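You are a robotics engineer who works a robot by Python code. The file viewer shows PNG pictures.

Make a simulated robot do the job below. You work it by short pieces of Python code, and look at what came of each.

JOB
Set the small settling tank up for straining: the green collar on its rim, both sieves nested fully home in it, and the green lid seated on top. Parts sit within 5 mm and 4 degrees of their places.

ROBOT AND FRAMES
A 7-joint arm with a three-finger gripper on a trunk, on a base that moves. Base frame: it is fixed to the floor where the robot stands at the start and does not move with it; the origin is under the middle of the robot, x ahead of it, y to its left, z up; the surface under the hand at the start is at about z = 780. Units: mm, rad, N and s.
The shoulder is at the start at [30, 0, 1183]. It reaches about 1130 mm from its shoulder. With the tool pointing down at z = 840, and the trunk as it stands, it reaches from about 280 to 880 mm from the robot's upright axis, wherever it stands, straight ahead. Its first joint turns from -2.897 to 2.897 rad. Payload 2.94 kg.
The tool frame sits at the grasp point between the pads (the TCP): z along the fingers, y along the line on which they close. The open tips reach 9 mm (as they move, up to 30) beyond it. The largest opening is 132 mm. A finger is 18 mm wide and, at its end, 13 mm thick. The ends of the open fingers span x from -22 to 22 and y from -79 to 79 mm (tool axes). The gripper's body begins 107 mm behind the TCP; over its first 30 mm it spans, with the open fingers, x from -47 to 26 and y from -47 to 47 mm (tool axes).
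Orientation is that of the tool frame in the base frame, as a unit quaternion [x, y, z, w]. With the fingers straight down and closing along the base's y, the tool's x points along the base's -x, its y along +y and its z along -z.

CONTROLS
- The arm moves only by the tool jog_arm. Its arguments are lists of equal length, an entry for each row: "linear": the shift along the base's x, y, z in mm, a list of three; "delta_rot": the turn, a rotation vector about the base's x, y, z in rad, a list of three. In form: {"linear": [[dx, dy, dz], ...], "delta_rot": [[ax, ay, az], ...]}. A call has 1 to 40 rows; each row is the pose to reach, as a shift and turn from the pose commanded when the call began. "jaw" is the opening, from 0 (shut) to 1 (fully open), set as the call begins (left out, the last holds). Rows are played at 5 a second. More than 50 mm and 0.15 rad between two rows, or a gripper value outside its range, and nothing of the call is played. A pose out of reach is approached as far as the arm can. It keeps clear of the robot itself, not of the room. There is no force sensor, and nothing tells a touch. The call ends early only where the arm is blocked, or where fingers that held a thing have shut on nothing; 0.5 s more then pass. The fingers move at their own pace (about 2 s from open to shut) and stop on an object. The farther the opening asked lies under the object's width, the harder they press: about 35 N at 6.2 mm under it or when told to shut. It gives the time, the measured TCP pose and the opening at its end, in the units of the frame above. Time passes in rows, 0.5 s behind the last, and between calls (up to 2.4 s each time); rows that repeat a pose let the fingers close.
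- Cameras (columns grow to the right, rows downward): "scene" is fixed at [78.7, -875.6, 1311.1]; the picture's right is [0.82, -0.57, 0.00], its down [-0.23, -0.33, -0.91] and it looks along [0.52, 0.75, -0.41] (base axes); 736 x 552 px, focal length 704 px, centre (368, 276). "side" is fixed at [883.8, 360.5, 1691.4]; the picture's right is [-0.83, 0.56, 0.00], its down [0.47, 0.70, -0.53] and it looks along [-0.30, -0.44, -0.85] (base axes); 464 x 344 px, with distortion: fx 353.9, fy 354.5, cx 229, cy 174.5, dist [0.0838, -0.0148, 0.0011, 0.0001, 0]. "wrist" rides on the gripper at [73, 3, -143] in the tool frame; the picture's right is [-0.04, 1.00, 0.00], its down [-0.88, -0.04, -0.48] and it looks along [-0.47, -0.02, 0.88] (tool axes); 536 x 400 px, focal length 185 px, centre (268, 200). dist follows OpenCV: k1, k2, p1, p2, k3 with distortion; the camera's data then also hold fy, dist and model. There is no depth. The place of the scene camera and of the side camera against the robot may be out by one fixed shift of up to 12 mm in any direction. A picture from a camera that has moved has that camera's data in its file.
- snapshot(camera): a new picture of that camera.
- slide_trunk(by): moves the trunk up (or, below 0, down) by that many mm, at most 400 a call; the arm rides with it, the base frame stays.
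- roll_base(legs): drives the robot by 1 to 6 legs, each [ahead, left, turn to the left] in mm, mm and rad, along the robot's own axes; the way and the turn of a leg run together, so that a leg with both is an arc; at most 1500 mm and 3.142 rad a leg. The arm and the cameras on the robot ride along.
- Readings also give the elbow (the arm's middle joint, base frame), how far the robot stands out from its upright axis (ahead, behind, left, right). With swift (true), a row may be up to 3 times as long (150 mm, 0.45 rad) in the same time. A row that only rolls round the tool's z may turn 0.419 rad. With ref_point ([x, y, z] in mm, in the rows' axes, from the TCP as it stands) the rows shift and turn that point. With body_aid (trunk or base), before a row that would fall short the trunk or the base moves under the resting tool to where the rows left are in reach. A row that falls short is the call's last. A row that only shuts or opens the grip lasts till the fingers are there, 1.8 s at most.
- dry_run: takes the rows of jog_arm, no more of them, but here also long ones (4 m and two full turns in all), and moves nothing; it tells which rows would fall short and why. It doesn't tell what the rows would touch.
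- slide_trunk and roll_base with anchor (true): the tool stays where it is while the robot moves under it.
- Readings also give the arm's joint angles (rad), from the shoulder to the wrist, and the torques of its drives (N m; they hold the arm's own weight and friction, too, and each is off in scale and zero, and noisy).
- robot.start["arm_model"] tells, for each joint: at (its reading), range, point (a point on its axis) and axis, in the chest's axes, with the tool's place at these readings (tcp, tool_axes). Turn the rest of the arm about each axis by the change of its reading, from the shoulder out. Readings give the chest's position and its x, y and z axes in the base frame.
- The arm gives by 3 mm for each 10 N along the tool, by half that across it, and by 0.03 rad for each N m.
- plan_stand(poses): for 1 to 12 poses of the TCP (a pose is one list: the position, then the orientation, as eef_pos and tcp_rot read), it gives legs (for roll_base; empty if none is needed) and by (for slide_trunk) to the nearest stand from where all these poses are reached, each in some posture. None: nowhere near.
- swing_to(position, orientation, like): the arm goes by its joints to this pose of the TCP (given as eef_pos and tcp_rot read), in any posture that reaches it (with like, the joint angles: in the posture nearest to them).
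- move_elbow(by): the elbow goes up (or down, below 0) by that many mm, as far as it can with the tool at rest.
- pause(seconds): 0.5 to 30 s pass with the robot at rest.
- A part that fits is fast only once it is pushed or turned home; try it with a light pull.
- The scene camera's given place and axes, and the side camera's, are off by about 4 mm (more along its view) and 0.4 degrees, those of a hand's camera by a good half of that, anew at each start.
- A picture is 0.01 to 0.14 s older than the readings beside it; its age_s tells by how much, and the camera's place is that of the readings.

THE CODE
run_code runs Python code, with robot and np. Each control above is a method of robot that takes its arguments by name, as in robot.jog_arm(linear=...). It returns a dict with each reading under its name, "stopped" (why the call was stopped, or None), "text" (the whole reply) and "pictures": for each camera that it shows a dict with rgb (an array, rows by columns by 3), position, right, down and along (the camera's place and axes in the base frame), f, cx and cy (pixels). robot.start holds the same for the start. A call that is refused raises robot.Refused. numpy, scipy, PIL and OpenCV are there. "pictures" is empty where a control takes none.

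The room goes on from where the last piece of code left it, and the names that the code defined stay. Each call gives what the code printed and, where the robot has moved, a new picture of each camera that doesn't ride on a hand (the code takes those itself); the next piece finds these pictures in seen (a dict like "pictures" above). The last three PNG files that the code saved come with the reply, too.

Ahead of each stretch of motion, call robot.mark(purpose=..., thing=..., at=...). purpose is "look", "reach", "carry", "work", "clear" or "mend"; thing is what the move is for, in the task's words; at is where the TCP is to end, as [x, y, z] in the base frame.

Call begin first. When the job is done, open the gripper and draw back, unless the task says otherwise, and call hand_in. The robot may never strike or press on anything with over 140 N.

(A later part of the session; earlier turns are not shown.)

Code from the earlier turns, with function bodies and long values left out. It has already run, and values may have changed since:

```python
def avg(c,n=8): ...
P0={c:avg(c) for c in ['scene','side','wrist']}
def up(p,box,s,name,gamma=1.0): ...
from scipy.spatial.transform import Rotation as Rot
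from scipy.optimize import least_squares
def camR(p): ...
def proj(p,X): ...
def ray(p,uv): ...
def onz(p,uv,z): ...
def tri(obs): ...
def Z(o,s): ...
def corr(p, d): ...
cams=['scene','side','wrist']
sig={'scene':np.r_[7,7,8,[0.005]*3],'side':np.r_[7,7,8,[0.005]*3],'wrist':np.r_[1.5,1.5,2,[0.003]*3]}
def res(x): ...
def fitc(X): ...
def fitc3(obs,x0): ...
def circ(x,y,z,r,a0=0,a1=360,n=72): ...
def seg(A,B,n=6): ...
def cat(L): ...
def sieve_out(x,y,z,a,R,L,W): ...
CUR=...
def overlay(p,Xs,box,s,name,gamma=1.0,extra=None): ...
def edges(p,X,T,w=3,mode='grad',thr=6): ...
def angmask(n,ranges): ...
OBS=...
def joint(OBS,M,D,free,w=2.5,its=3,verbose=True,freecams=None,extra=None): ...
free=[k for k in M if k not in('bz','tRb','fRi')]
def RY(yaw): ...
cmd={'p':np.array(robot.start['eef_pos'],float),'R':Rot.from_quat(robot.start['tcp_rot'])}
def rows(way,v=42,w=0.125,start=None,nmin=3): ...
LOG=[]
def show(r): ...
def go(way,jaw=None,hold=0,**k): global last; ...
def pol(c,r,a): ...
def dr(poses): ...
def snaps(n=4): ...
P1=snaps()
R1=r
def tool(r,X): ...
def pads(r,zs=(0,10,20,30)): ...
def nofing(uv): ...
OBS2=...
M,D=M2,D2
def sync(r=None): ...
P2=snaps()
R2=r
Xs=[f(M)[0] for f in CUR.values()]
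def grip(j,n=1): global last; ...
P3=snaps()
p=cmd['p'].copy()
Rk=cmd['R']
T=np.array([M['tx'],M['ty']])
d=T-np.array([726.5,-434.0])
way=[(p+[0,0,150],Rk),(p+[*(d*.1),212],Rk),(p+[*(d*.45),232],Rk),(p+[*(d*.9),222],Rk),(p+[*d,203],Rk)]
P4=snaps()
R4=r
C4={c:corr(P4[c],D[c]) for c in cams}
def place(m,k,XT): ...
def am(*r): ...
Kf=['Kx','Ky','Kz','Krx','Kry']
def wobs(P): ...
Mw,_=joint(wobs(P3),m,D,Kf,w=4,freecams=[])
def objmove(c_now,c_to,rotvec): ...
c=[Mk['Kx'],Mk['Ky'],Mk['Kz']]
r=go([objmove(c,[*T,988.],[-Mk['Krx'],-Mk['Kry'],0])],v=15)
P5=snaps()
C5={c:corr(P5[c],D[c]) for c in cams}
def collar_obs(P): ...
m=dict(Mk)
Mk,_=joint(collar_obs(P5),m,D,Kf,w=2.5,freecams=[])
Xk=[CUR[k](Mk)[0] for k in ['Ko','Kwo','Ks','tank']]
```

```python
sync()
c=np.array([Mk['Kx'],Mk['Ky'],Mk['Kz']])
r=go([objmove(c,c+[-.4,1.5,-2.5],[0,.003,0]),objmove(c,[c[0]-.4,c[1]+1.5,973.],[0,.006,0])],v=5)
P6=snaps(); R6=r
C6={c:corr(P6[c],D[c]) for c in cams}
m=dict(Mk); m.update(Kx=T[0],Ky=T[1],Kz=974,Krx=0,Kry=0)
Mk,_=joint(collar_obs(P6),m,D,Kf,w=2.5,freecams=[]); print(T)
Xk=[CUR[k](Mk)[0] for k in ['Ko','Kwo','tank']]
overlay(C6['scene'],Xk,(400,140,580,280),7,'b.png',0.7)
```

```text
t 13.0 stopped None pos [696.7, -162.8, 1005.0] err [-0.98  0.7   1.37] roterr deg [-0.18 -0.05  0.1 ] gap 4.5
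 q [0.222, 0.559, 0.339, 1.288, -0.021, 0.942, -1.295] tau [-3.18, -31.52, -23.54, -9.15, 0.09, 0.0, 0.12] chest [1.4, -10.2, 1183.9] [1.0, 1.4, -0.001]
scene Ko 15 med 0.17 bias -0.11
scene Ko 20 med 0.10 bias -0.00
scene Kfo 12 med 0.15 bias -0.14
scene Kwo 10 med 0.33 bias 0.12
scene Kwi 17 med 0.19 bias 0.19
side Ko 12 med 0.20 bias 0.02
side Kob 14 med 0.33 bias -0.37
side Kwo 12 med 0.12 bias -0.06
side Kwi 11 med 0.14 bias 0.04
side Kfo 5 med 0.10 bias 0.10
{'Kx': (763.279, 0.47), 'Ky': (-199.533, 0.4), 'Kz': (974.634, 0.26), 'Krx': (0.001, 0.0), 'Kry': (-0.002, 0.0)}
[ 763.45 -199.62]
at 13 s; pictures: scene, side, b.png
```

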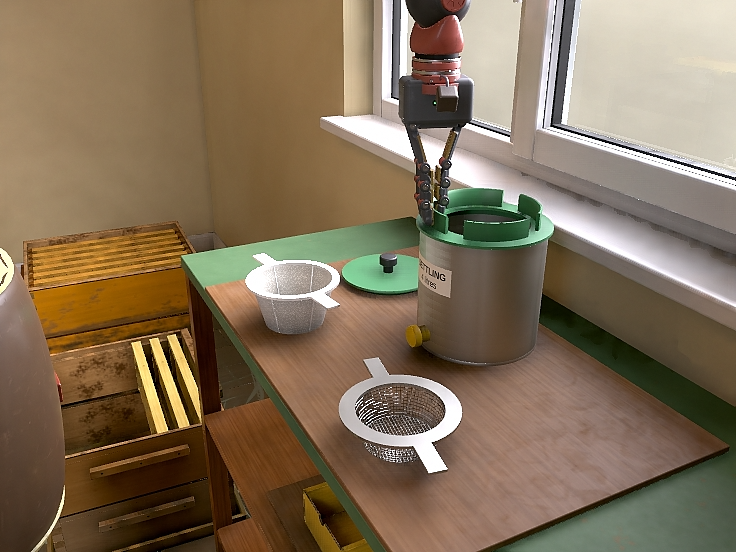

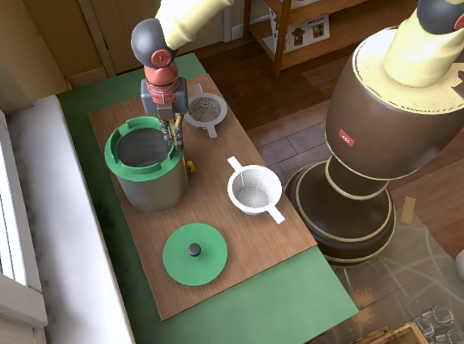

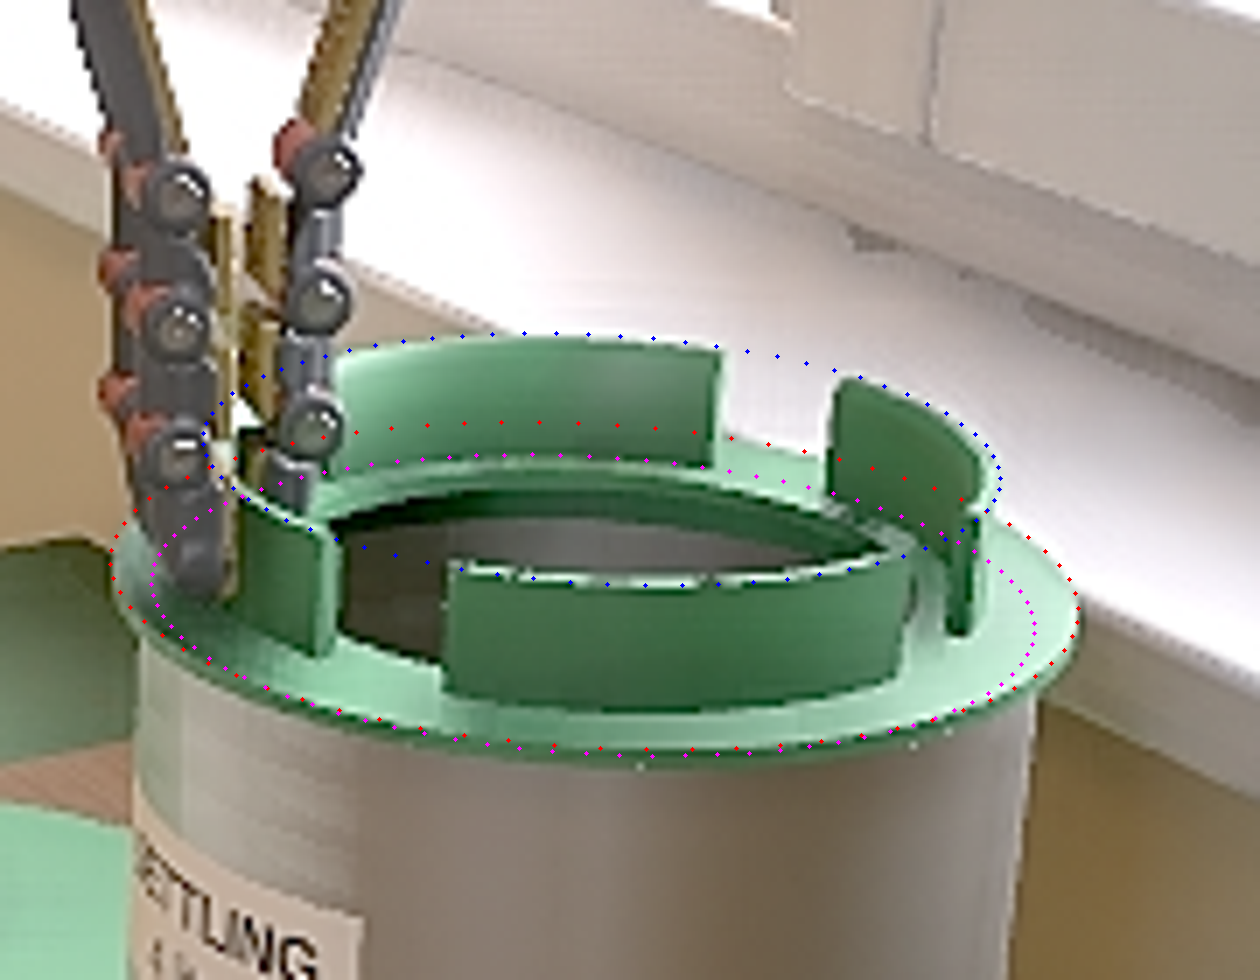

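```python
def go(way,jaw=None,hold=0,pre=0,**k):
    global last
    a=rows(way,**k)
    for _ in range(hold): a['linear'].append(a['linear'][-1]); a['delta_rot'].append(a['delta_rot'][-1])
    for _ in range(pre): a['linear'].insert(0,[0,0,0]); a['delta_rot'].insert(0,[0,0,0])
    if jaw is not None: a['jaw']=jaw
    r=robot.jog_arm(**a); cmd['p']=np.array(way[-1][0],float); cmd['R']=way[-1][1]
    last=r; LOG.append(r); show(r)
    if r['stopped']: print(r['text'])
    return r
p=cmd['p'].copy()
robot.mark(purpose='clear',thing='green collar',at=[float(p[0]),float(p[1]),1055.])
r=go([((p[0],p[1],1055),cmd['R'])],jaw=0.32,pre=1,v=30)
gf=pol((M['fx'],M['fy']),105,np.degrees(M['fa']))+[1.2,0]
robot.mark(purpose='reach',thing='fine sieve',at=[float(gf[0]),float(gf[1]),885.])
r=go([((650,-70,1050),RY(70)),((575,80,975),RY(87)),((*gf,915),RY(89.8))])
P7=snaps(); R7=r
C7={c:corr(P7[c],D[c]) for c in cams}
Xs=[CUR[k](M)[0] for k in ['fo','fi','lid']]
overlay(C7['wrist'],Xs+[pads(r,(29,))],(100,0,436,300),4,'a.png')
overlay(C7['scene'],[pads(r,(0,29))],(220,180,320,290),9,'b.png')
Mk,_=joint(collar_obs(P7),Mk,D,Kf,w=2.5,freecams=[]); print(T)
```

```text
t 16.1 stopped None pos [697.7, -162.7, 1056.2] err [0.02 0.8  1.2 ] roterr deg [-0.3   0.15  0.1 ] gap 42.1
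 q [0.222, 0.52, 0.302, 1.278, -0.019, 1.03, -1.297] tau [-1.41, -31.86, -23.48, -10.33, 0.0, -0.15, 0.13] chest [1.5, -10.1, 1183.9] [1.0, 1.4, -0.001]
t 19.3 stopped None pos [559.8, 105.6, 915.9] err [-1.62 -1.1   0.9 ] roterr deg [-0.24  0.08  0.04] gap 42.1
 q [-0.213, 0.342, 0.553, 1.648, -0.021, 0.599, -1.339] tau [-1.52, -27.04, -20.88, -7.87, 0.05, -0.05, 0.19] chest [0.0, -6.4, 1183.1] [1.0, 1.4, -0.001]
scene Ko 15 med 0.13 bias -0.08
scene Ko 21 med 0.07 bias -0.03
scene Kfo 12 med 0.11 bias -0.09
scene Kwo 10 med 0.34 bias 0.11
scene Kwi 16 med 0.20 bias 0.17
side Ko 12 med 0.30 bias -0.00
side Kob 14 med 0.30 bias -0.39
side Kwo 12 med 0.08 bias -0.12
side Kwi 11 med 0.13 bias 0.03
side Kfo 5 med 0.12 bias 0.08
{'Kx': (763.216, 0.46), 'Ky': (-199.512, 0.4), 'Kz': (974.227, 0.26), 'Krx': (0.001, 0.0), 'Kry': (-0.001, 0.0)}
[ 763.45 -199.62]
at 19 s; pictures: scene, side, a.png, b.png
```

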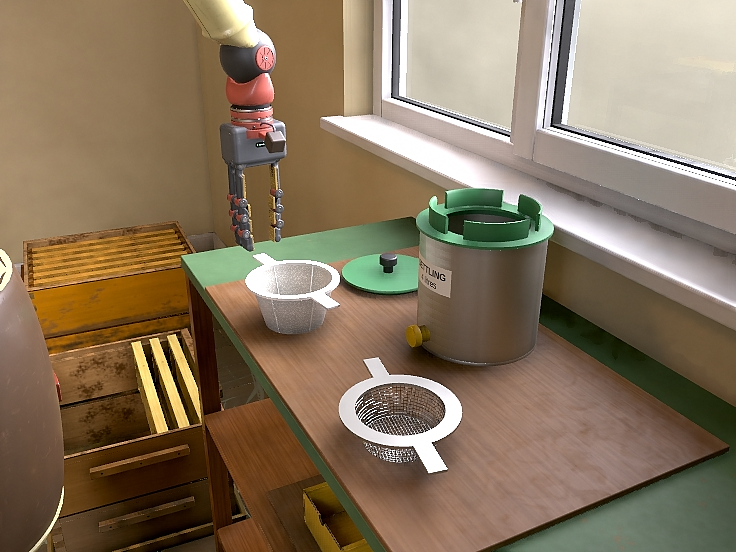

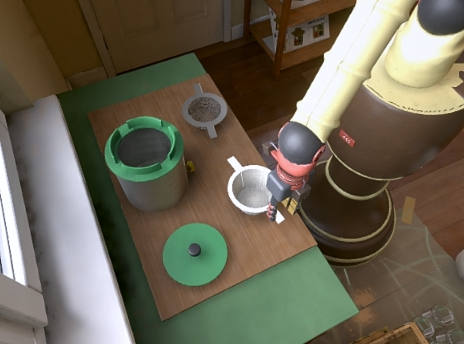

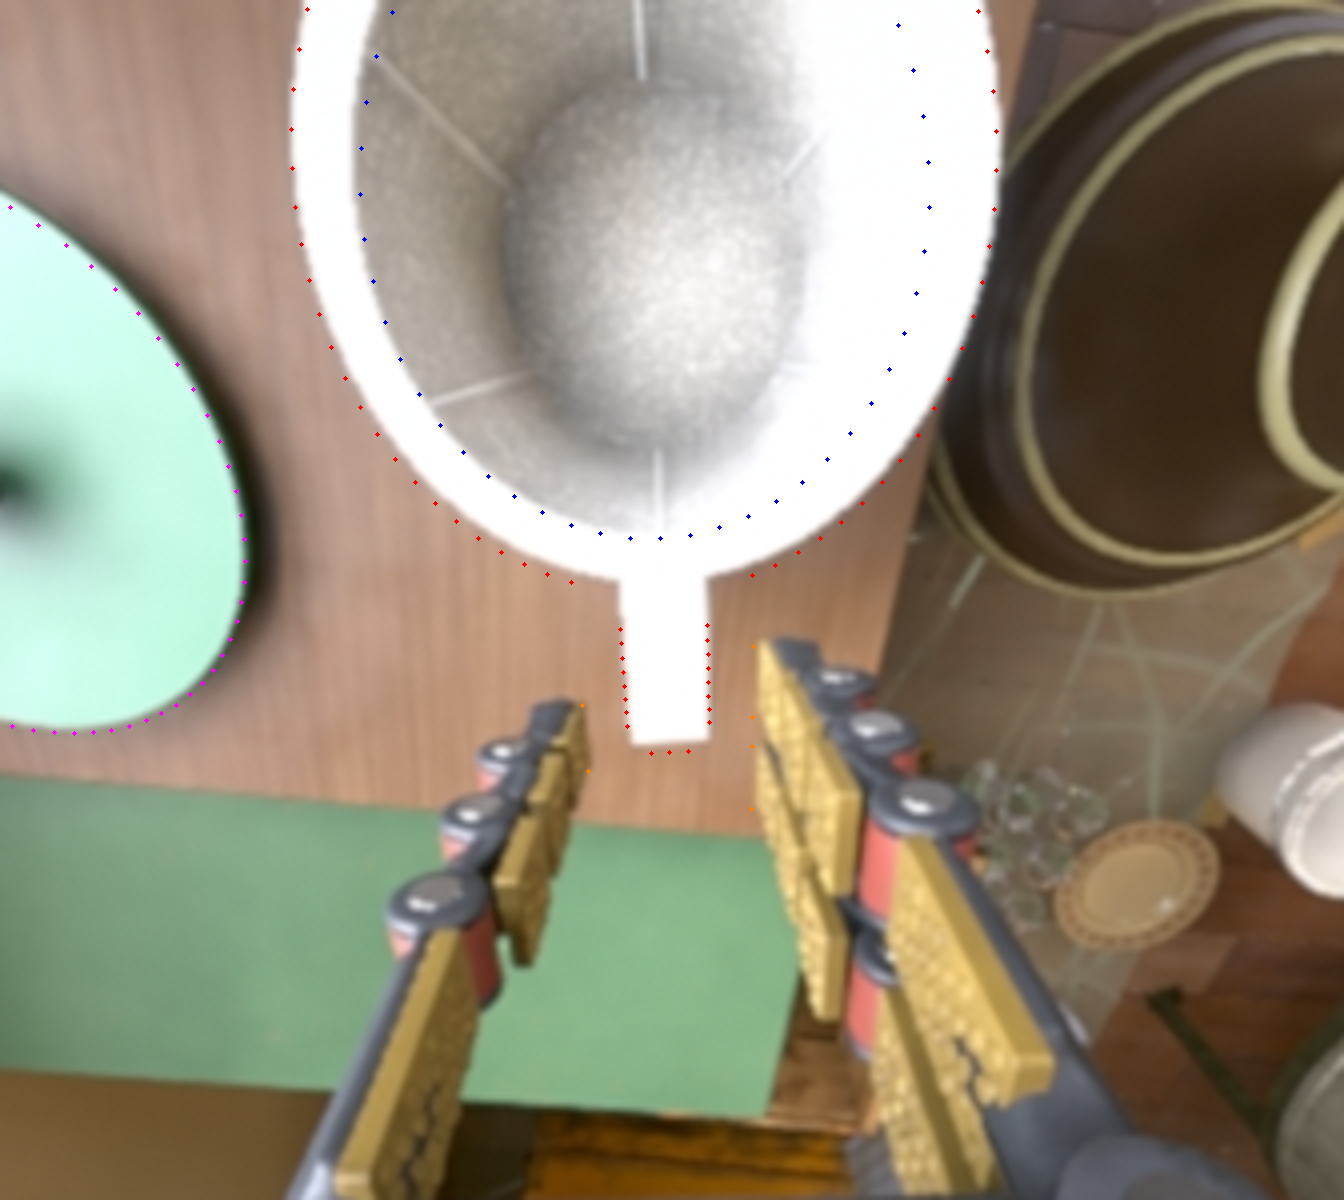

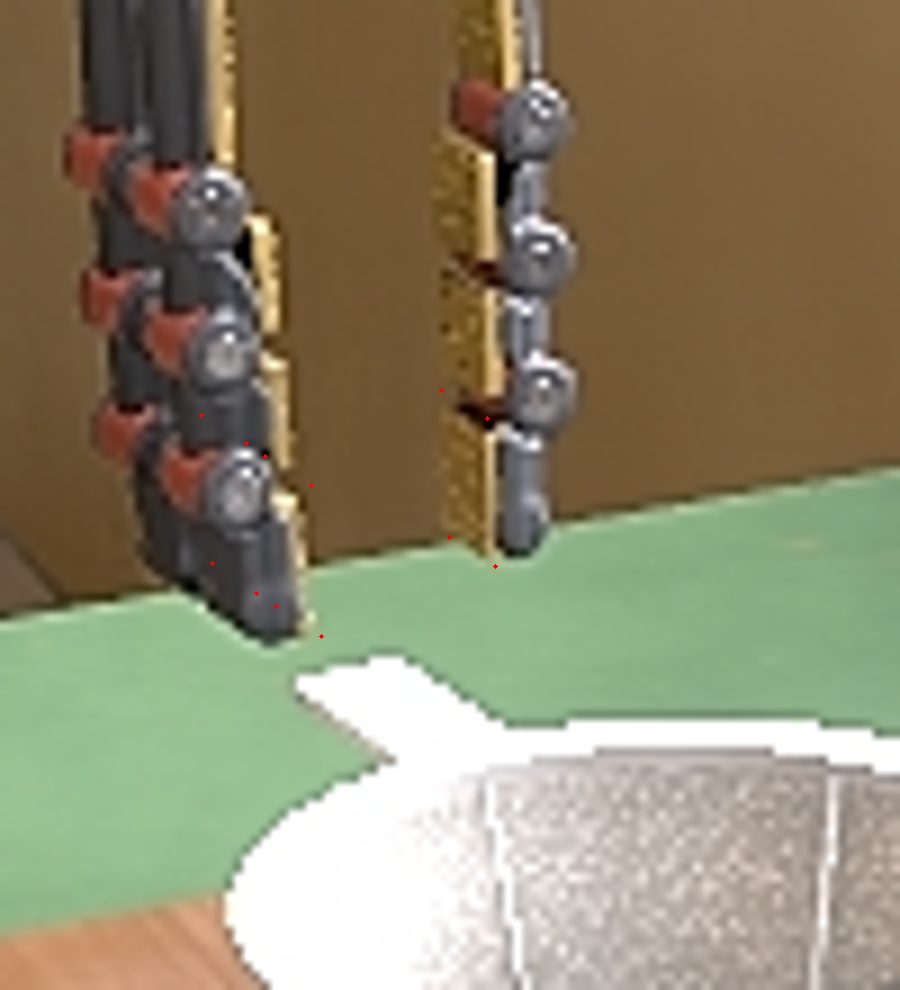

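```python
SH={0:(P0,robot.start),1:(P1,R1),2:(P2,R2),4:(P4,R4),7:(P7,R7)}
def wcam(p,r,dj,dw):
    q=dict(p); dR=Rot.from_rotvec(dj[3:]); t=np.array(r['eef_pos'])
    q['position']=t+dj[:3]+dR.apply(p['position']-t)
    for k in('right','down','along'): q[k]=dR.apply(p[k])
    return corr(q,dw)
OB=[(c,0,cu,mode,mask) for c,p,cu,mode,mask in OBS]+[(c,1,cu,mode,mask) for c,p,cu,mode,mask in OBS2[len(OBS):]]
OB+=[('wrist',2,'ko','grad',am((170,300))),('wrist',2,'ki','grad',am((170,270))),('wrist',2,'kw','ridge',am((210,272),(300,4))),
 ('wrist',2,'co','grad',lambda uv:(uv[:,1]>60)&(uv[:,0]<500)&~((uv[:,1]>235)&(uv[:,0]<430))),
 ('wrist',4,'tank','ridge',angmask(90,[(320,70)])),
 ('wrist',7,'fo','grad',None),('wrist',7,'lid','grad',None)]
FT=[(1,'wrist',1,Z((120,60),6)(990,607)),(1,'wrist',-1,Z((120,60),6)(783,692)),(1,'scene',1,Z((490,300),12)(380,838)),(1,'scene',-1,Z((490,300),12)(672,752)),
(7,'wrist',1,Z((100,0),4)(759,641)),(7,'wrist',-1,Z((100,0),4)(583,702)),(7,'scene',1,Z((220,180),9)(312,630)),(7,'scene',-1,Z((220,180),9)(487,556)),(2,'scene',1,Z((490,360),12)(332,708))]
def joint2(OB,FT,M,D,J,free,its=3):
    M=dict(M); D=dict(D); J=dict(J); js=list(SH)
    for j in js: J.setdefault(j,np.zeros(6))
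    sj=np.r_[[.7]*3,[.003]*3]
    def cam(c,j,d,Jd): return wcam(SH[j][0][c],SH[j][1],Jd[j],d[c]) if c=='wrist' else corr(SH[j][0][c],d[c])
    for it in range(its):
        E=[]
        for c,j,cu,mode,mask in OB:
            X,T_=CUR[cu](M); q=cam(c,j,D,J); e,n,ok=edges(q,X,T_,w=4 if(it==0 and j>1) else 1.8,mode=mode)
            if mask is not None: ok&=mask(proj(q,X)) if callable(mask) else mask
            E.append((e,n,ok))
        nf=len(free)
        def unpack(x):
            m=dict(M); m.update(zip(free,x[:nf])); d=dict(zip(cams,x[nf:nf+18].reshape(3,6))); Jd=dict(zip(js,x[nf+18:nf+18+6*len(js)].reshape(-1,6)))
            return m,d,Jd,x[nf+18+6*len(js):]
        def f(x,split=False):
            m,d,Jd,b=unpack(x); r=[]; CC={}
            def cc(c,j):
                k=(c,j if c=='wrist' else 0)
                if k not in CC: CC[k]=cam(c,j,d,Jd)
                return CC[k]
            XX={}
            for (c,j,cu,mode,mask),(e,n,ok),bi in zip(OB,E,b):
                if cu not in XX: XX[cu]=CUR[cu](m)[0]
                q=(((proj(cc(c,j),XX[cu])-e)*n).sum(1)+bi)[ok]
                r.append(q if split else np.sign(q)*np.sqrt(np.log1p((q/.4)**2))*.7)
            for j,c,s_,uv in FT:
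                rr=SH[j][1]; t=np.array(rr['eef_pos'])
                X=tool(rr,[(22 if s_>0 else 9)+m['px'],m['py']+s_*(rr['finger_gap']/2+m['pg']),m['pz']])[0]
                X=t+Jd[j][:3]+Rot.from_rotvec(Jd[j][3:]).apply(X-t)
                r.append((proj(cc(c,j),X)[0]-uv)/(1 if split else .4))
            if split: return r
            return np.concatenate(r+[d[c]/sig[c] for c in cams]+[Jd[j]/sj for j in js]+[b/.3,[m['px']/.7,m['py']/.7,(m['pz']-29)/1.0]])
        x0=np.concatenate([[M[k] for k in free]]+[D[c] for c in cams]+[J[j] for j in js]+[np.zeros(len(OB))])
        s=least_squares(f,x0,x_scale='jac',max_nfev=8); M,D,J,b=unpack(s.x)
    sd=np.sqrt(np.diag(np.linalg.pinv(s.jac.T@s.jac)))
    rr=f(s.x,True)
    print([(o[0],o[1],o[2],len(r),round(float(np.median(abs(r))),2),round(float(bi),2)) for o,r,bi in zip(OB,rr,b)])
    print(np.array(rr[len(OB):]).T)
    print({k:(round(float(M[k]),3),round(float(e),2)) for k,e in zip(free,sd)})
    for c in cams: print(c,D[c][:3],np.degrees(D[c][3:]))
    for j in js: print(j,J[j][:3],np.degrees(J[j][3:]))
    return M,D,J
M.update(px=0.,py=0.,pg=0.,pz=29.)
M3,D3,J3=joint2(OB,FT,M,D,{},free+['px','py','pg','pz'],its=2)
```

```text
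[('scene', 0, 'tank', 85, 0.06, -0.0), ('scene', 0, 'co', 98, 0.1, -0.11), ('scene', 0, 'fo', 97, 0.15, -0.06), ('side', 0, 'tank', 90, 0.06, 0.03), ('side', 0, 'co', 96, 0.17, 0.17), ('side', 0, 'fo', 97, 0.14, 0.04), ('wrist', 0, 'tank', 90, 0.09, -0.06), ('wrist', 0, 'co', 98, 0.02, 0.28), ('wrist', 0, 'fo', 94, 0.12, 0.21), ('scene', 0, 'ci', 49, 0.1, -0.02), ('side', 0, 'ci', 50, 0.13, 0.05), ('side', 0, 'lid', 72, 0.1, 0.0), ('wrist', 0, 'lid', 72, 0.05, 0.16), ('scene', 0, 'lid', 21, 0.09, -0.1), ('scene', 0, 'ko', 33, 0.12, -0.13), ('scene', 0, 'kw', 46, 0.06, -0.02), ('side', 0, 'ko', 19, 0.1, 0.05), ('side', 0, 'ki', 15, 0.24, -0.11), ('wrist', 1, 'ko', 34, 0.06, 0.09), ('wrist', 1, 'ki', 24, 0.07, -0.1), ('wrist', 1, 'kw', 20, 0.1, 0.05), ('wrist', 1, 'co', 34, 0.12, -0.09), ('wrist', 1, 'fo', 34, 0.17, 0.16), ('wrist', 2, 'ko', 26, 0.06, 0.08), ('wrist', 2, 'ki', 20, 0.19, 0.02), ('wrist', 2, 'kw', 25, 0.1, 0.02), ('wrist', 2, 'co', 41, 0.13, -0.03), ('wrist', 4, 'tank', 26, 0.07, -0.1), ('wrist', 7, 'fo', 60, 0.12, -0.02), ('wrist', 7, 'lid', 72, 0.08, 0.11)]
[[-0.81 -0.9   0.54  0.11  0.77  0.97 -0.17  0.14 -0.46]
 [-0.47 -0.19  0.06 -0.25  0.5   0.01  0.1   0.54 -0.38]]
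{'tx': (764.127, 0.68), 'ty': (-200.024, 0.68), 'tz': (969.71, 1.01), 'tR': (88.876, 0.32), 'lx': (779.498, 0.81), 'ly': (45.809, 0.75), 'lz': (803.756, 1.14), 'lR': (83.136, 0.32), 'cx': (512.495, 0.65), 'cy': (-336.21, 0.66), 'cz': (833.865, 1.01), 'cRo': (72.703, 0.23), 'cRi': (53.065, 0.4), 'ca': (1.255, 0.0), 'cL': (117.724, 0.43), 'cW': (21.574, 0.44), 'fx': (560.693, 0.61), 'fy': (0.494, 0.62), 'fz': (863.054, 1.02), 'fRo': (73.557, 0.26), 'fa': (1.567, 0.0), 'fL': (118.913, 0.47), 'fW': (22.909, 0.5), 'kx': (731.009, 0.78), 'ky': (-432.854, 0.76), 'kz': (805.954, 1.08), 'kRo': (97.316, 0.31), 'kRi': (65.889, 0.3), 'kRw': (77.776, 0.28), 'kzt': (831.965, 1.05), 'px': (-0.141, 0.52), 'py': (0.201, 0.51), 'pg': (0.317, 0.16), 'pz': (28.912, 0.88)}
scene [ 3.77 -3.01 -3.97] [-0.18  0.28 -0.16]
side [-1.25 -7.72 -0.19] [-0.25 -0.05 -0.09]
wrist [-1.37 -0.56  0.48] [ 0.06  0.21 -0.03]
0 [ 0.    0.03 -0.68] [0.03 0.05 0.09]
1 [-0.62 -0.41 -0.18] [-0.09 -0.03 -0.03]
2 [0.18 0.4  0.03] [0.11 0.06 0.06]
4 [ 0.36 -0.22  0.33] [-0.05 -0.08 -0.  ]
7 [0.08 0.31 0.41] [0.03 0.21 0.05]
at 19 s; pictures: none, as the robot has not moved
```

```python
M,D=M3,D3
T=np.array([M['tx'],M['ty']])
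sync()
gf=pol((M['fx'],M['fy']),104.5,np.degrees(M['fa']))
r=go([((*gf,884),RY(89.8))],v=15)
P8=snaps(); R8=r
C8={c:corr(P8[c],D[c]) for c in cams}
Xs=[CUR[k](M)[0] for k in ['fo','fi','lid']]
overlay(C8['wrist'],Xs+[pads(r,(29,))],(180,100,360,260),6,'a.png')
overlay(C8['scene'],[pads(r,(0,29))],(220,200,320,290),10,'b.png')
```

```text
t 20.8 stopped None pos [562.2, 106.1, 883.3] err [ 1.15  1.11 -0.7 ] roterr deg [ 0.16 -0.32  0.04] gap 42.1
 q [-0.209, 0.391, 0.578, 1.627, -0.01, 0.541, -1.351] tau [-1.86, -27.49, -20.24, -7.04, 0.03, -0.13, 0.32] chest [0.0, -6.4, 1183.1] [1.0, 1.4, -0.001]
at 21 s; pictures: scene, side, a.png, b.png
```

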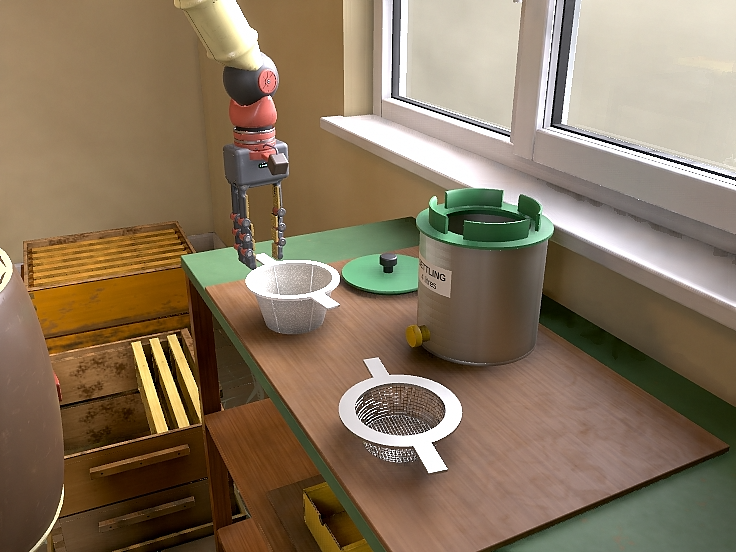

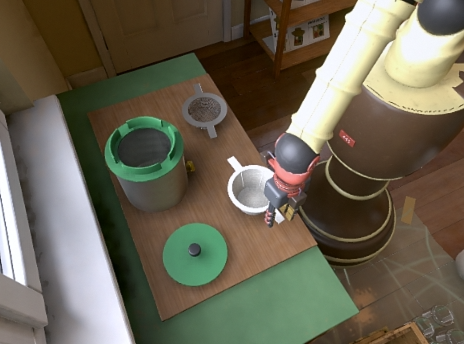

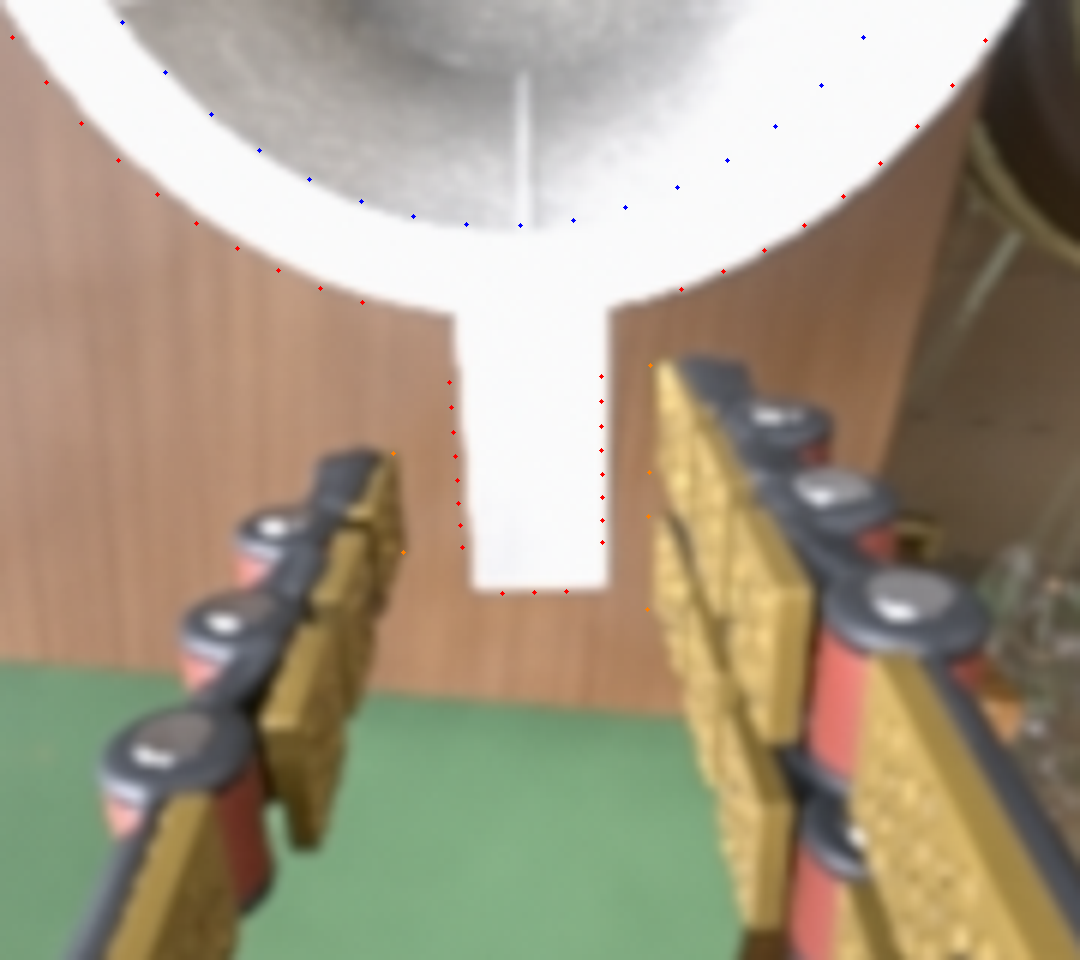

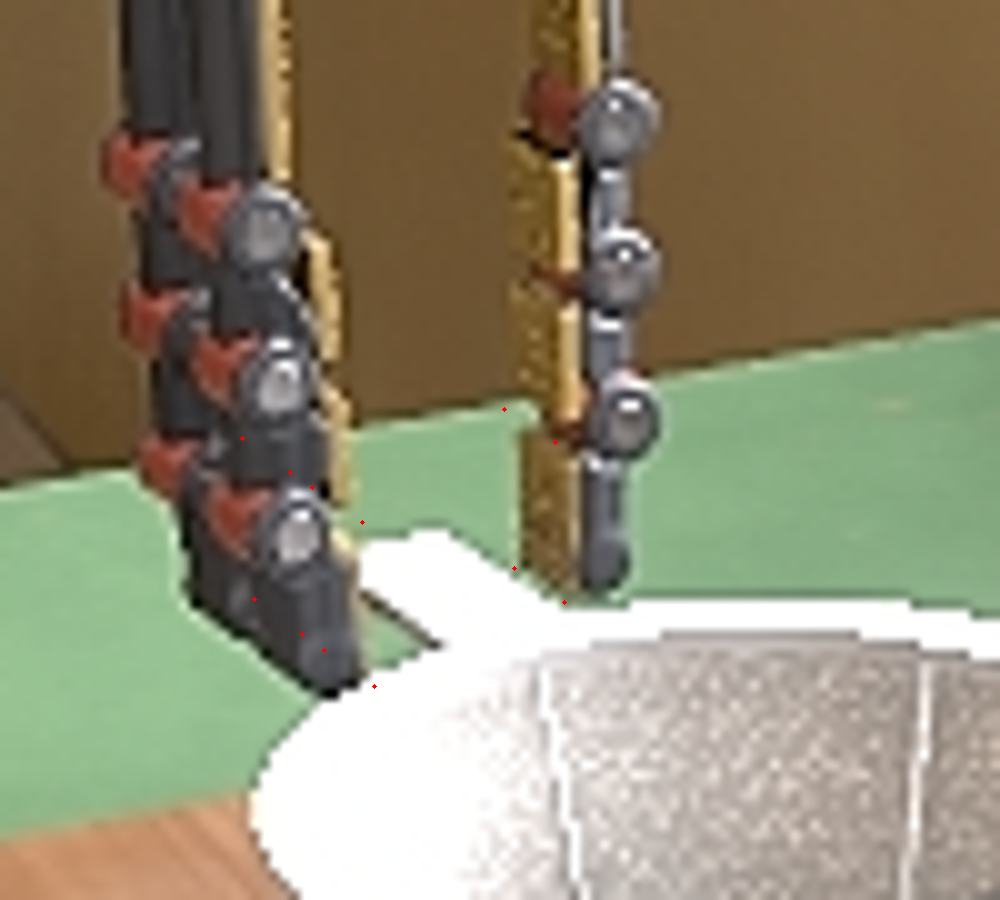

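```python
r=grip(0.08)
P9=snaps(); R9=r
C9={c:corr(P9[c],D[c]) for c in cams}
overlay(C9['wrist'],Xs,(130,0,410,260),4,'a.png')
overlay(C9['scene'],Xs[:1]+[pads(r,(29,))],(220,200,350,340),8,'b.png')
# collar pose and notch angles, for the placing
M.update({k:Mk[k] for k in Kf})
Mk,_=joint(collar_obs(P9),M,D,Kf,w=2.5,freecams=[],verbose=False); print([round(Mk[k],3) for k in Kf],T)
def notch(m,a):
    L=[]
    for s_ in(-1,1):
        b=np.radians(a+s_*10.4)
        for R_ in (76.2,79.4):
            L.append(seg([R_*np.cos(b),R_*np.sin(b),-4],[R_*np.cos(b),R_*np.sin(b),30],5))
    return place(m,'K',cat(L))[0]
overlay(C9['scene'],[np.concatenate([notch(Mk,16.3+90*i) for i in range(4)])],(410,175,565,255),9,'c.png',.8)
```

```text
t 21.9 stopped None pos [562.1, 106.6, 883.1] err [ 1.05  1.61 -0.9 ] roterr deg [ 0.16 -0.32  0.04] gap 22.1
 q [-0.209, 0.391, 0.578, 1.627, -0.009, 0.541, -1.353] tau [-2.22, -27.81, -20.4, -6.76, 0.09, -0.26, 0.15] chest [0.1, -6.4, 1183.1] [1.0, 1.4, -0.001]
[np.float64(763.891), np.float64(-199.86), np.float64(974.042), np.float64(0.0), np.float64(-0.001)] [ 764.13 -200.02]
at 22 s; pictures: scene, side, a.png, b.png, c.png
```

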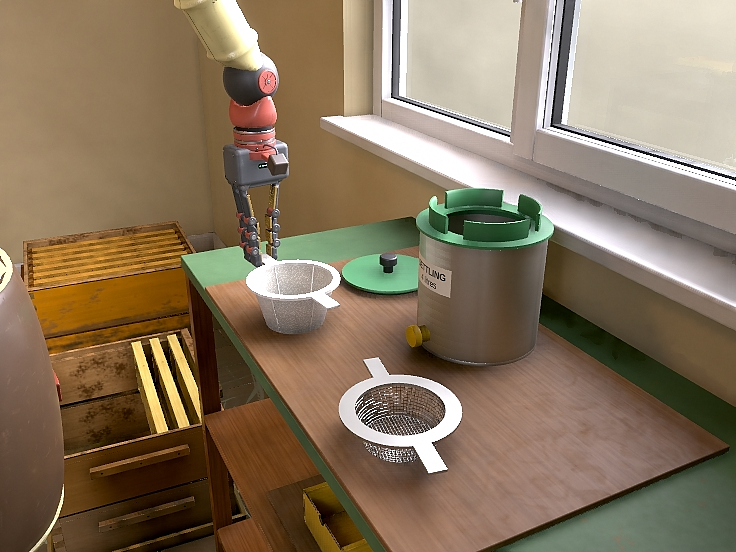

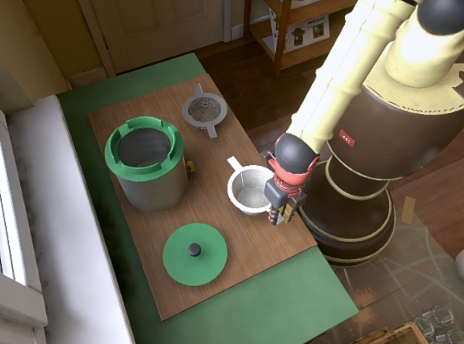

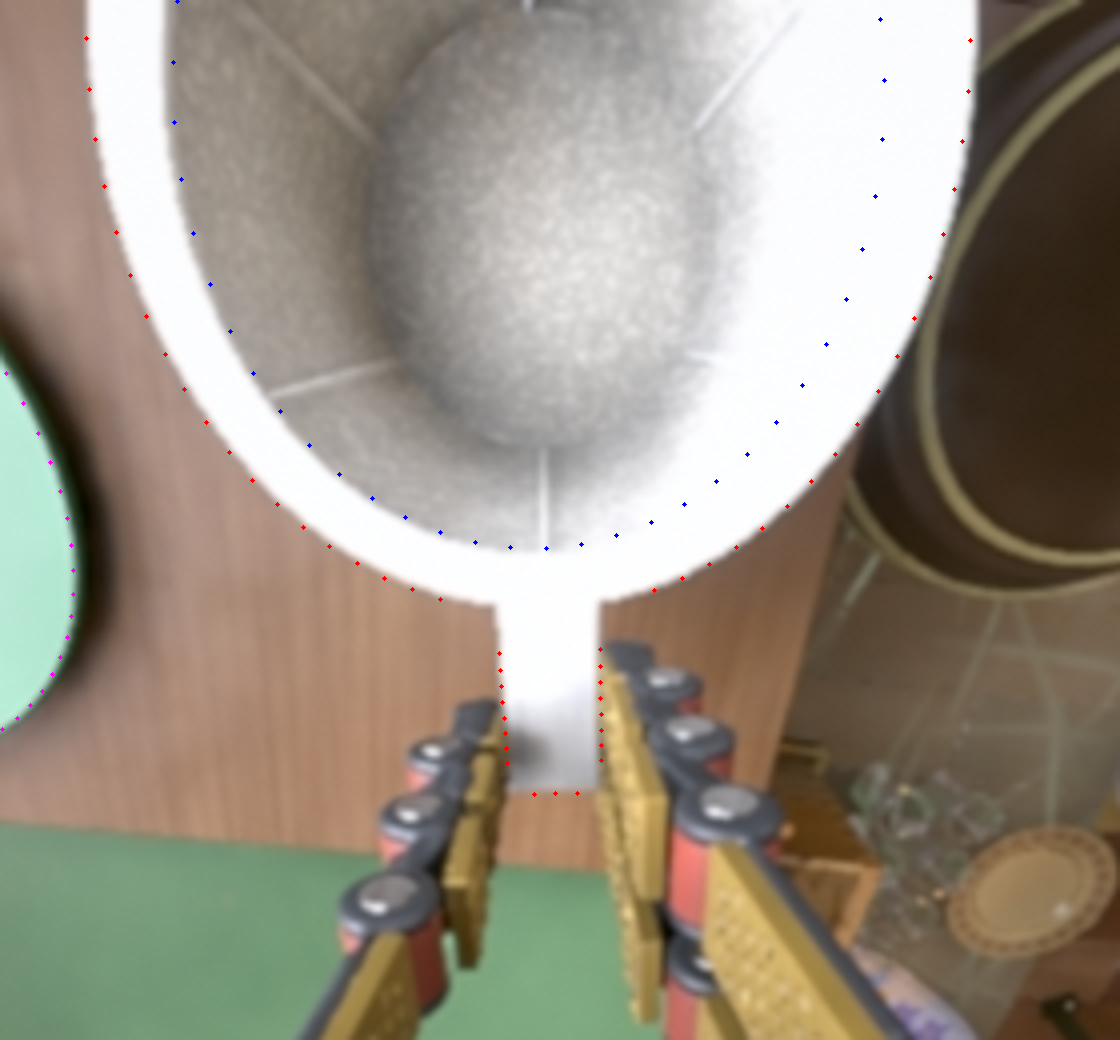

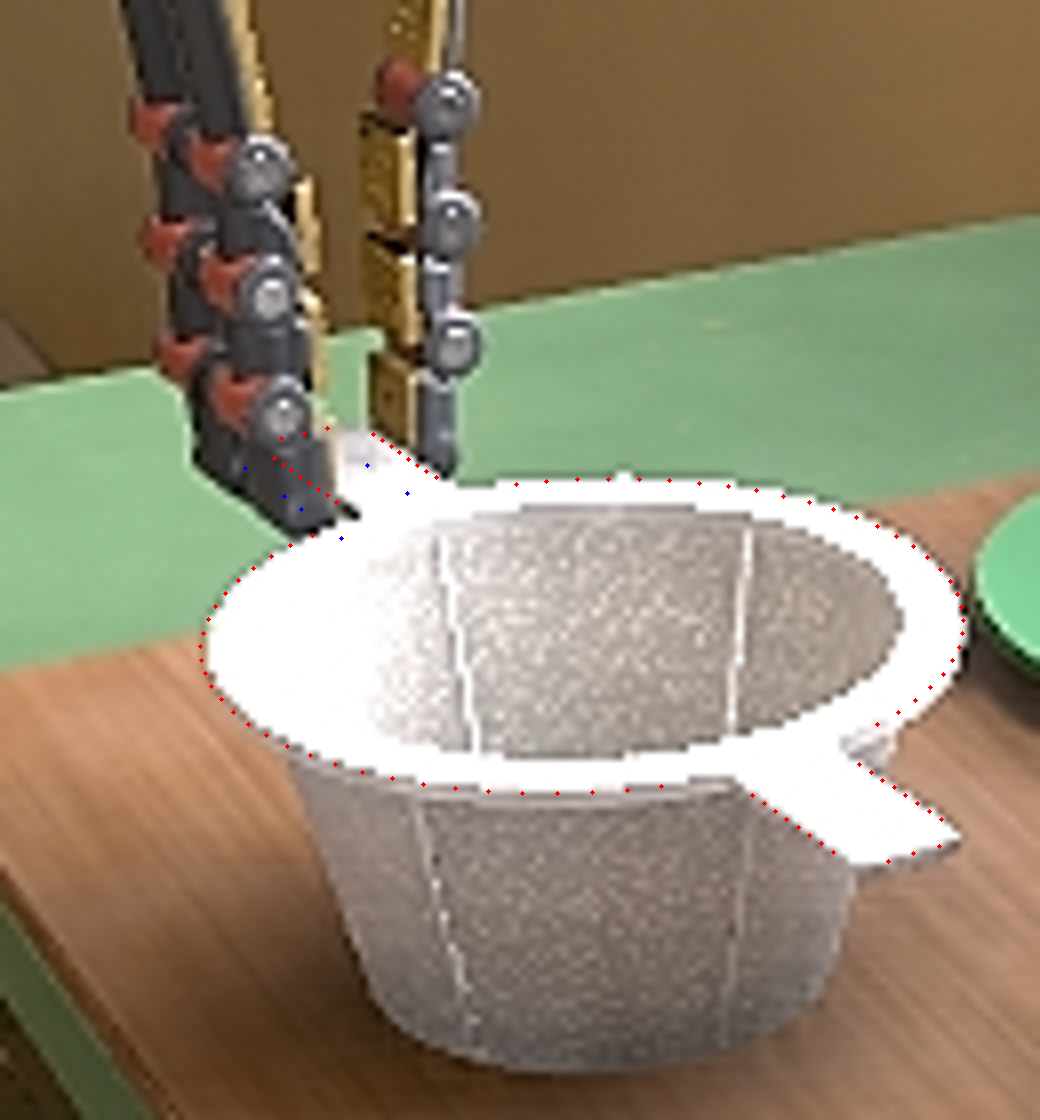

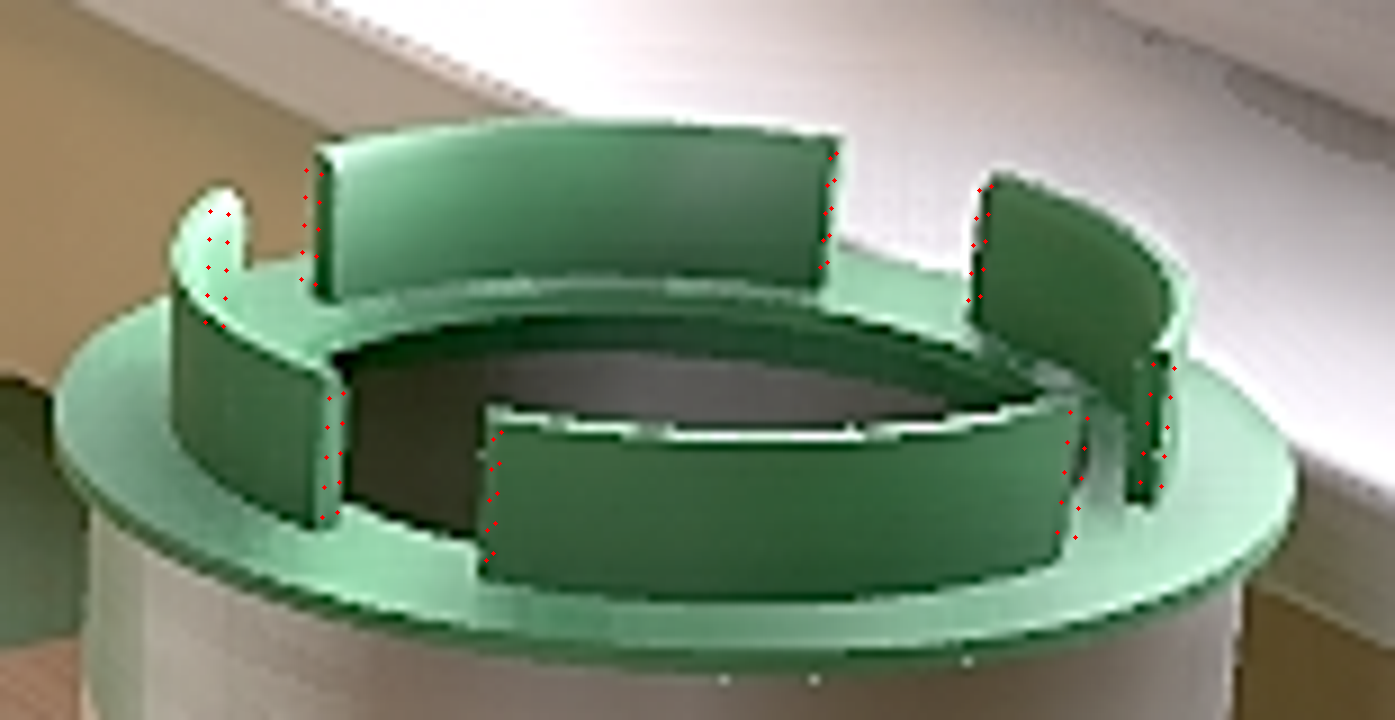

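```python
M.update({k:Mk[k] for k in Kf}); K=np.array([M['Kx'],M['Ky']])
e=pol(K,106,105.3)
robot.mark(purpose='carry',thing='fine sieve',at=[float(e[0]),float(e[1]),1003.])
sync(); p=cmd['p'].copy()
r=go([(p+[0,0,35],cmd['R'])],v=20)
P10=snaps(); R10=r
C10={c:corr(P10[c],D[c]) for c in cams}
CUR['Fo']=lambda m:place(m,'F',sieve_out(0,0,0,m['Fa'],m['fRo'],m['fL'],m['fW']))
Ff=['Fx','Fy','Fz','Frx','Fry','Fa']
m=dict(M); m.update(Fx=M['fx']+1,Fy=M['fy'],Fz=M['fz']+34,Frx=0.,Fry=0.,Fa=M['fa'])
notab=np.ones(98,bool); notab[30:49]=False; notab[:6]=False
Mf,_=joint([('scene',P10['scene'],'Fo','grad',notab),('wrist',P10['wrist'],'Fo','grad',notab)],m,D,Ff,w=5,freecams=[]); print(np.degrees([Mf['Frx'],Mf['Fry'],Mf['Fa']]))
overlay(C10['wrist'],[CUR['Fo'](Mf)[0]],(130,0,410,260),4,'a.png')
overlay(C10['scene'],[CUR['Fo'](Mf)[0]],(220,190,350,330),8,'b.png')
```

```text
t 23.3 stopped None pos [562.4, 107.5, 919.9] err [0.3 0.9 1.8] roterr deg [ 0.16 -0.    0.  ] gap 22.1
 q [-0.208, 0.339, 0.552, 1.646, -0.005, 0.602, -1.356] tau [-1.68, -25.76, -20.86, -7.7, 0.08, -0.07, 0.07] chest [0.0, -6.4, 1183.1] [1.0, 1.4, -0.001]
scene Fo 73 med 0.18 bias -0.06
wrist Fo 31 med 0.09 bias -0.33
{'Fx': (562.133, 0.15), 'Fy': (-0.481, 0.23), 'Fz': (899.701, 0.19), 'Frx': (0.009, 0.0), 'Fry': (0.004, 0.0), 'Fa': (1.57, 0.01)}
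[ 0.52  0.23 89.93]
at 23 s; pictures: scene, side, a.png, b.png
```

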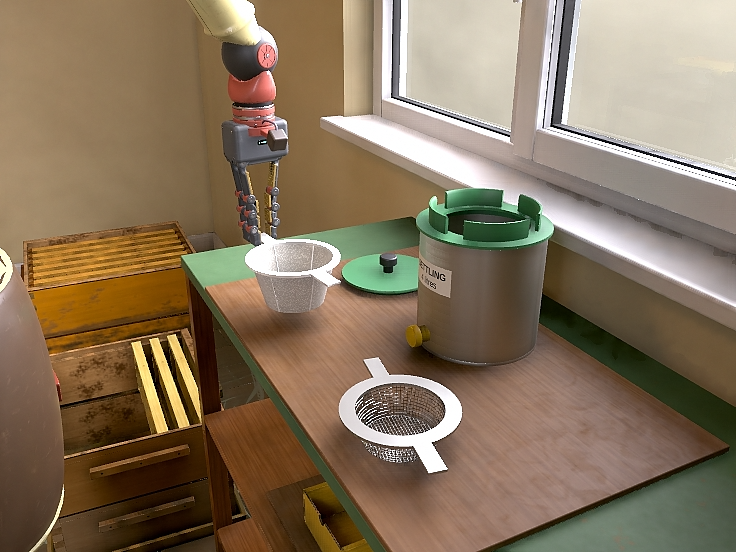

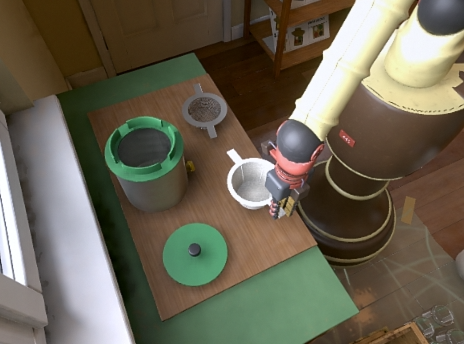

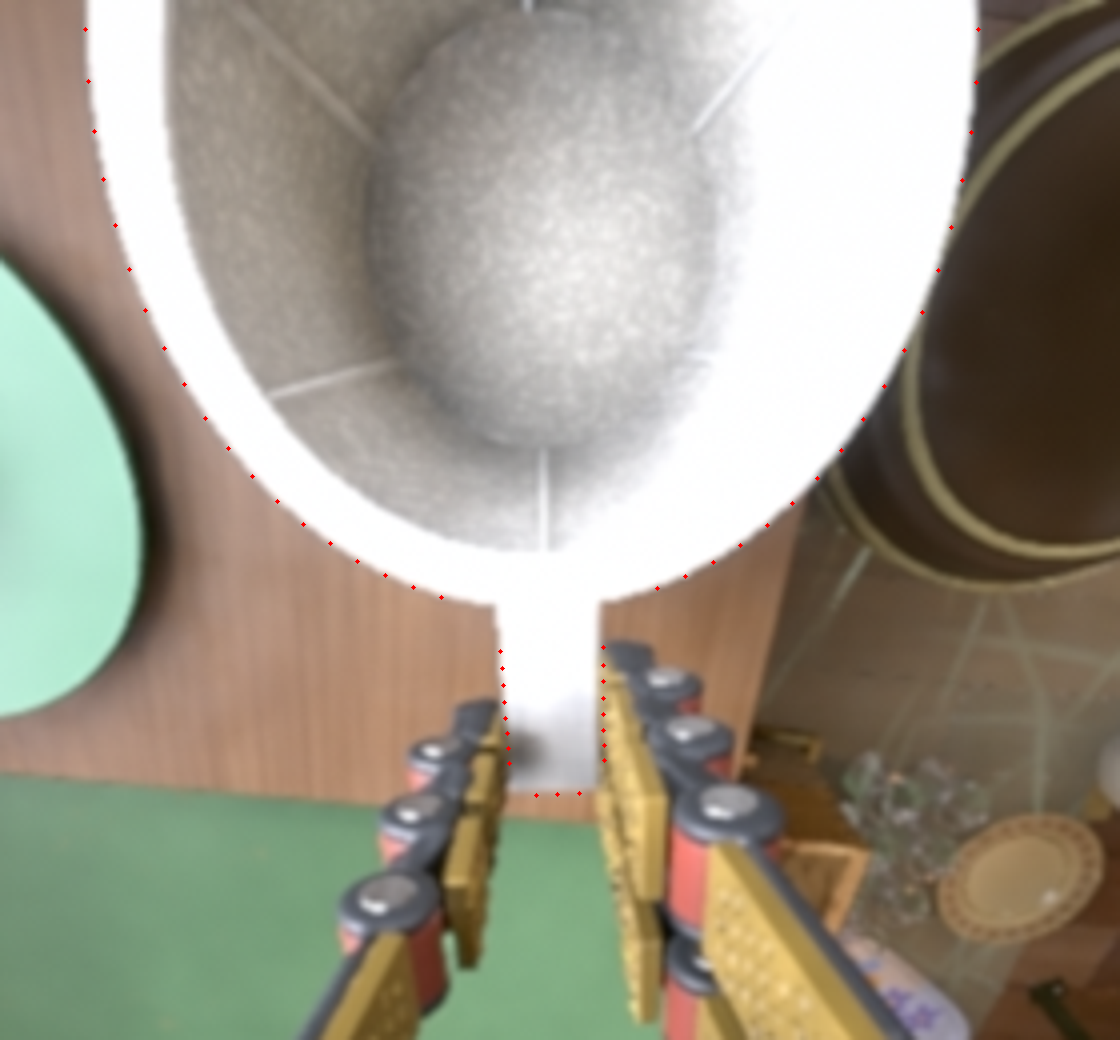

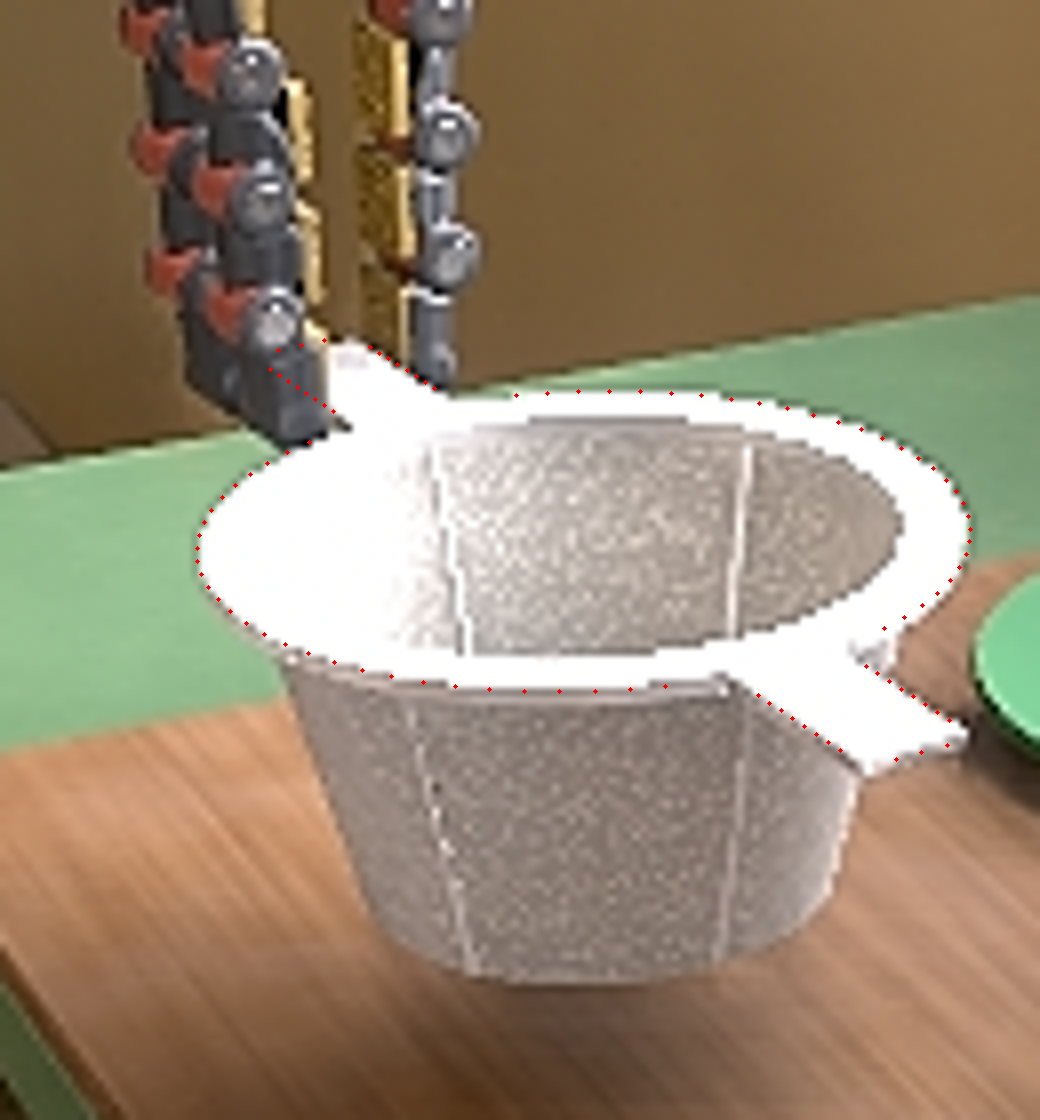

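```python
sync()
c=np.array([Mf['Fx'],Mf['Fy'],Mf['Fz']]); d=K-c[:2]; rv=np.array([-Mf['Frx']*.5,0,np.radians(105.3)-Mf['Fa']])
way=[objmove(c,[*(c[:2]+d*f),z],rv*g_) for f,z,g_ in [(.08,1020,.25),(.3,1092,.55),(.65,1105,.85),(.95,1085,1),(1,1050,1),(1,1012,1)]]
r=go(way,v=35)
P11=snaps(); R11=r
C11={c:corr(P11[c],D[c]) for c in cams}
m=dict(Mf); m.update(Fx=K[0],Fy=K[1],Fz=1012,Frx=0.,Fry=0.,Fa=np.radians(105.3))
NX=np.concatenate([notch(M,15.3+90*i) for i in range(4)])
Xk=[CUR['Fo'](m)[0],CUR['Ko'](M)[0],NX]
overlay(C11['wrist'],Xk,(130,0,410,260),4,'a.png')
overlay(C11['scene'],Xk[:1],(400,140,580,280),7,'b.png')
overlay(C11['side'],Xk[:1],(90,95,200,195),9,'c.png')
```

```text
t 27.6 stopped None pos [734.6, -96.7, 1030.1] err [-0.91 -1.12 -1.62] roterr deg [-0.37  0.15  0.22] gap 22.1
 q [0.122, 0.606, 0.307, 1.185, -0.01, 1.038, -1.958] tau [-2.21, -35.03, -24.29, -10.99, 0.0, -0.21, 0.15] chest [1.5, -8.5, 1184.1] [1.0, 1.4, -0.001]
at 28 s; pictures: scene, side, a.png, b.png, c.png
```

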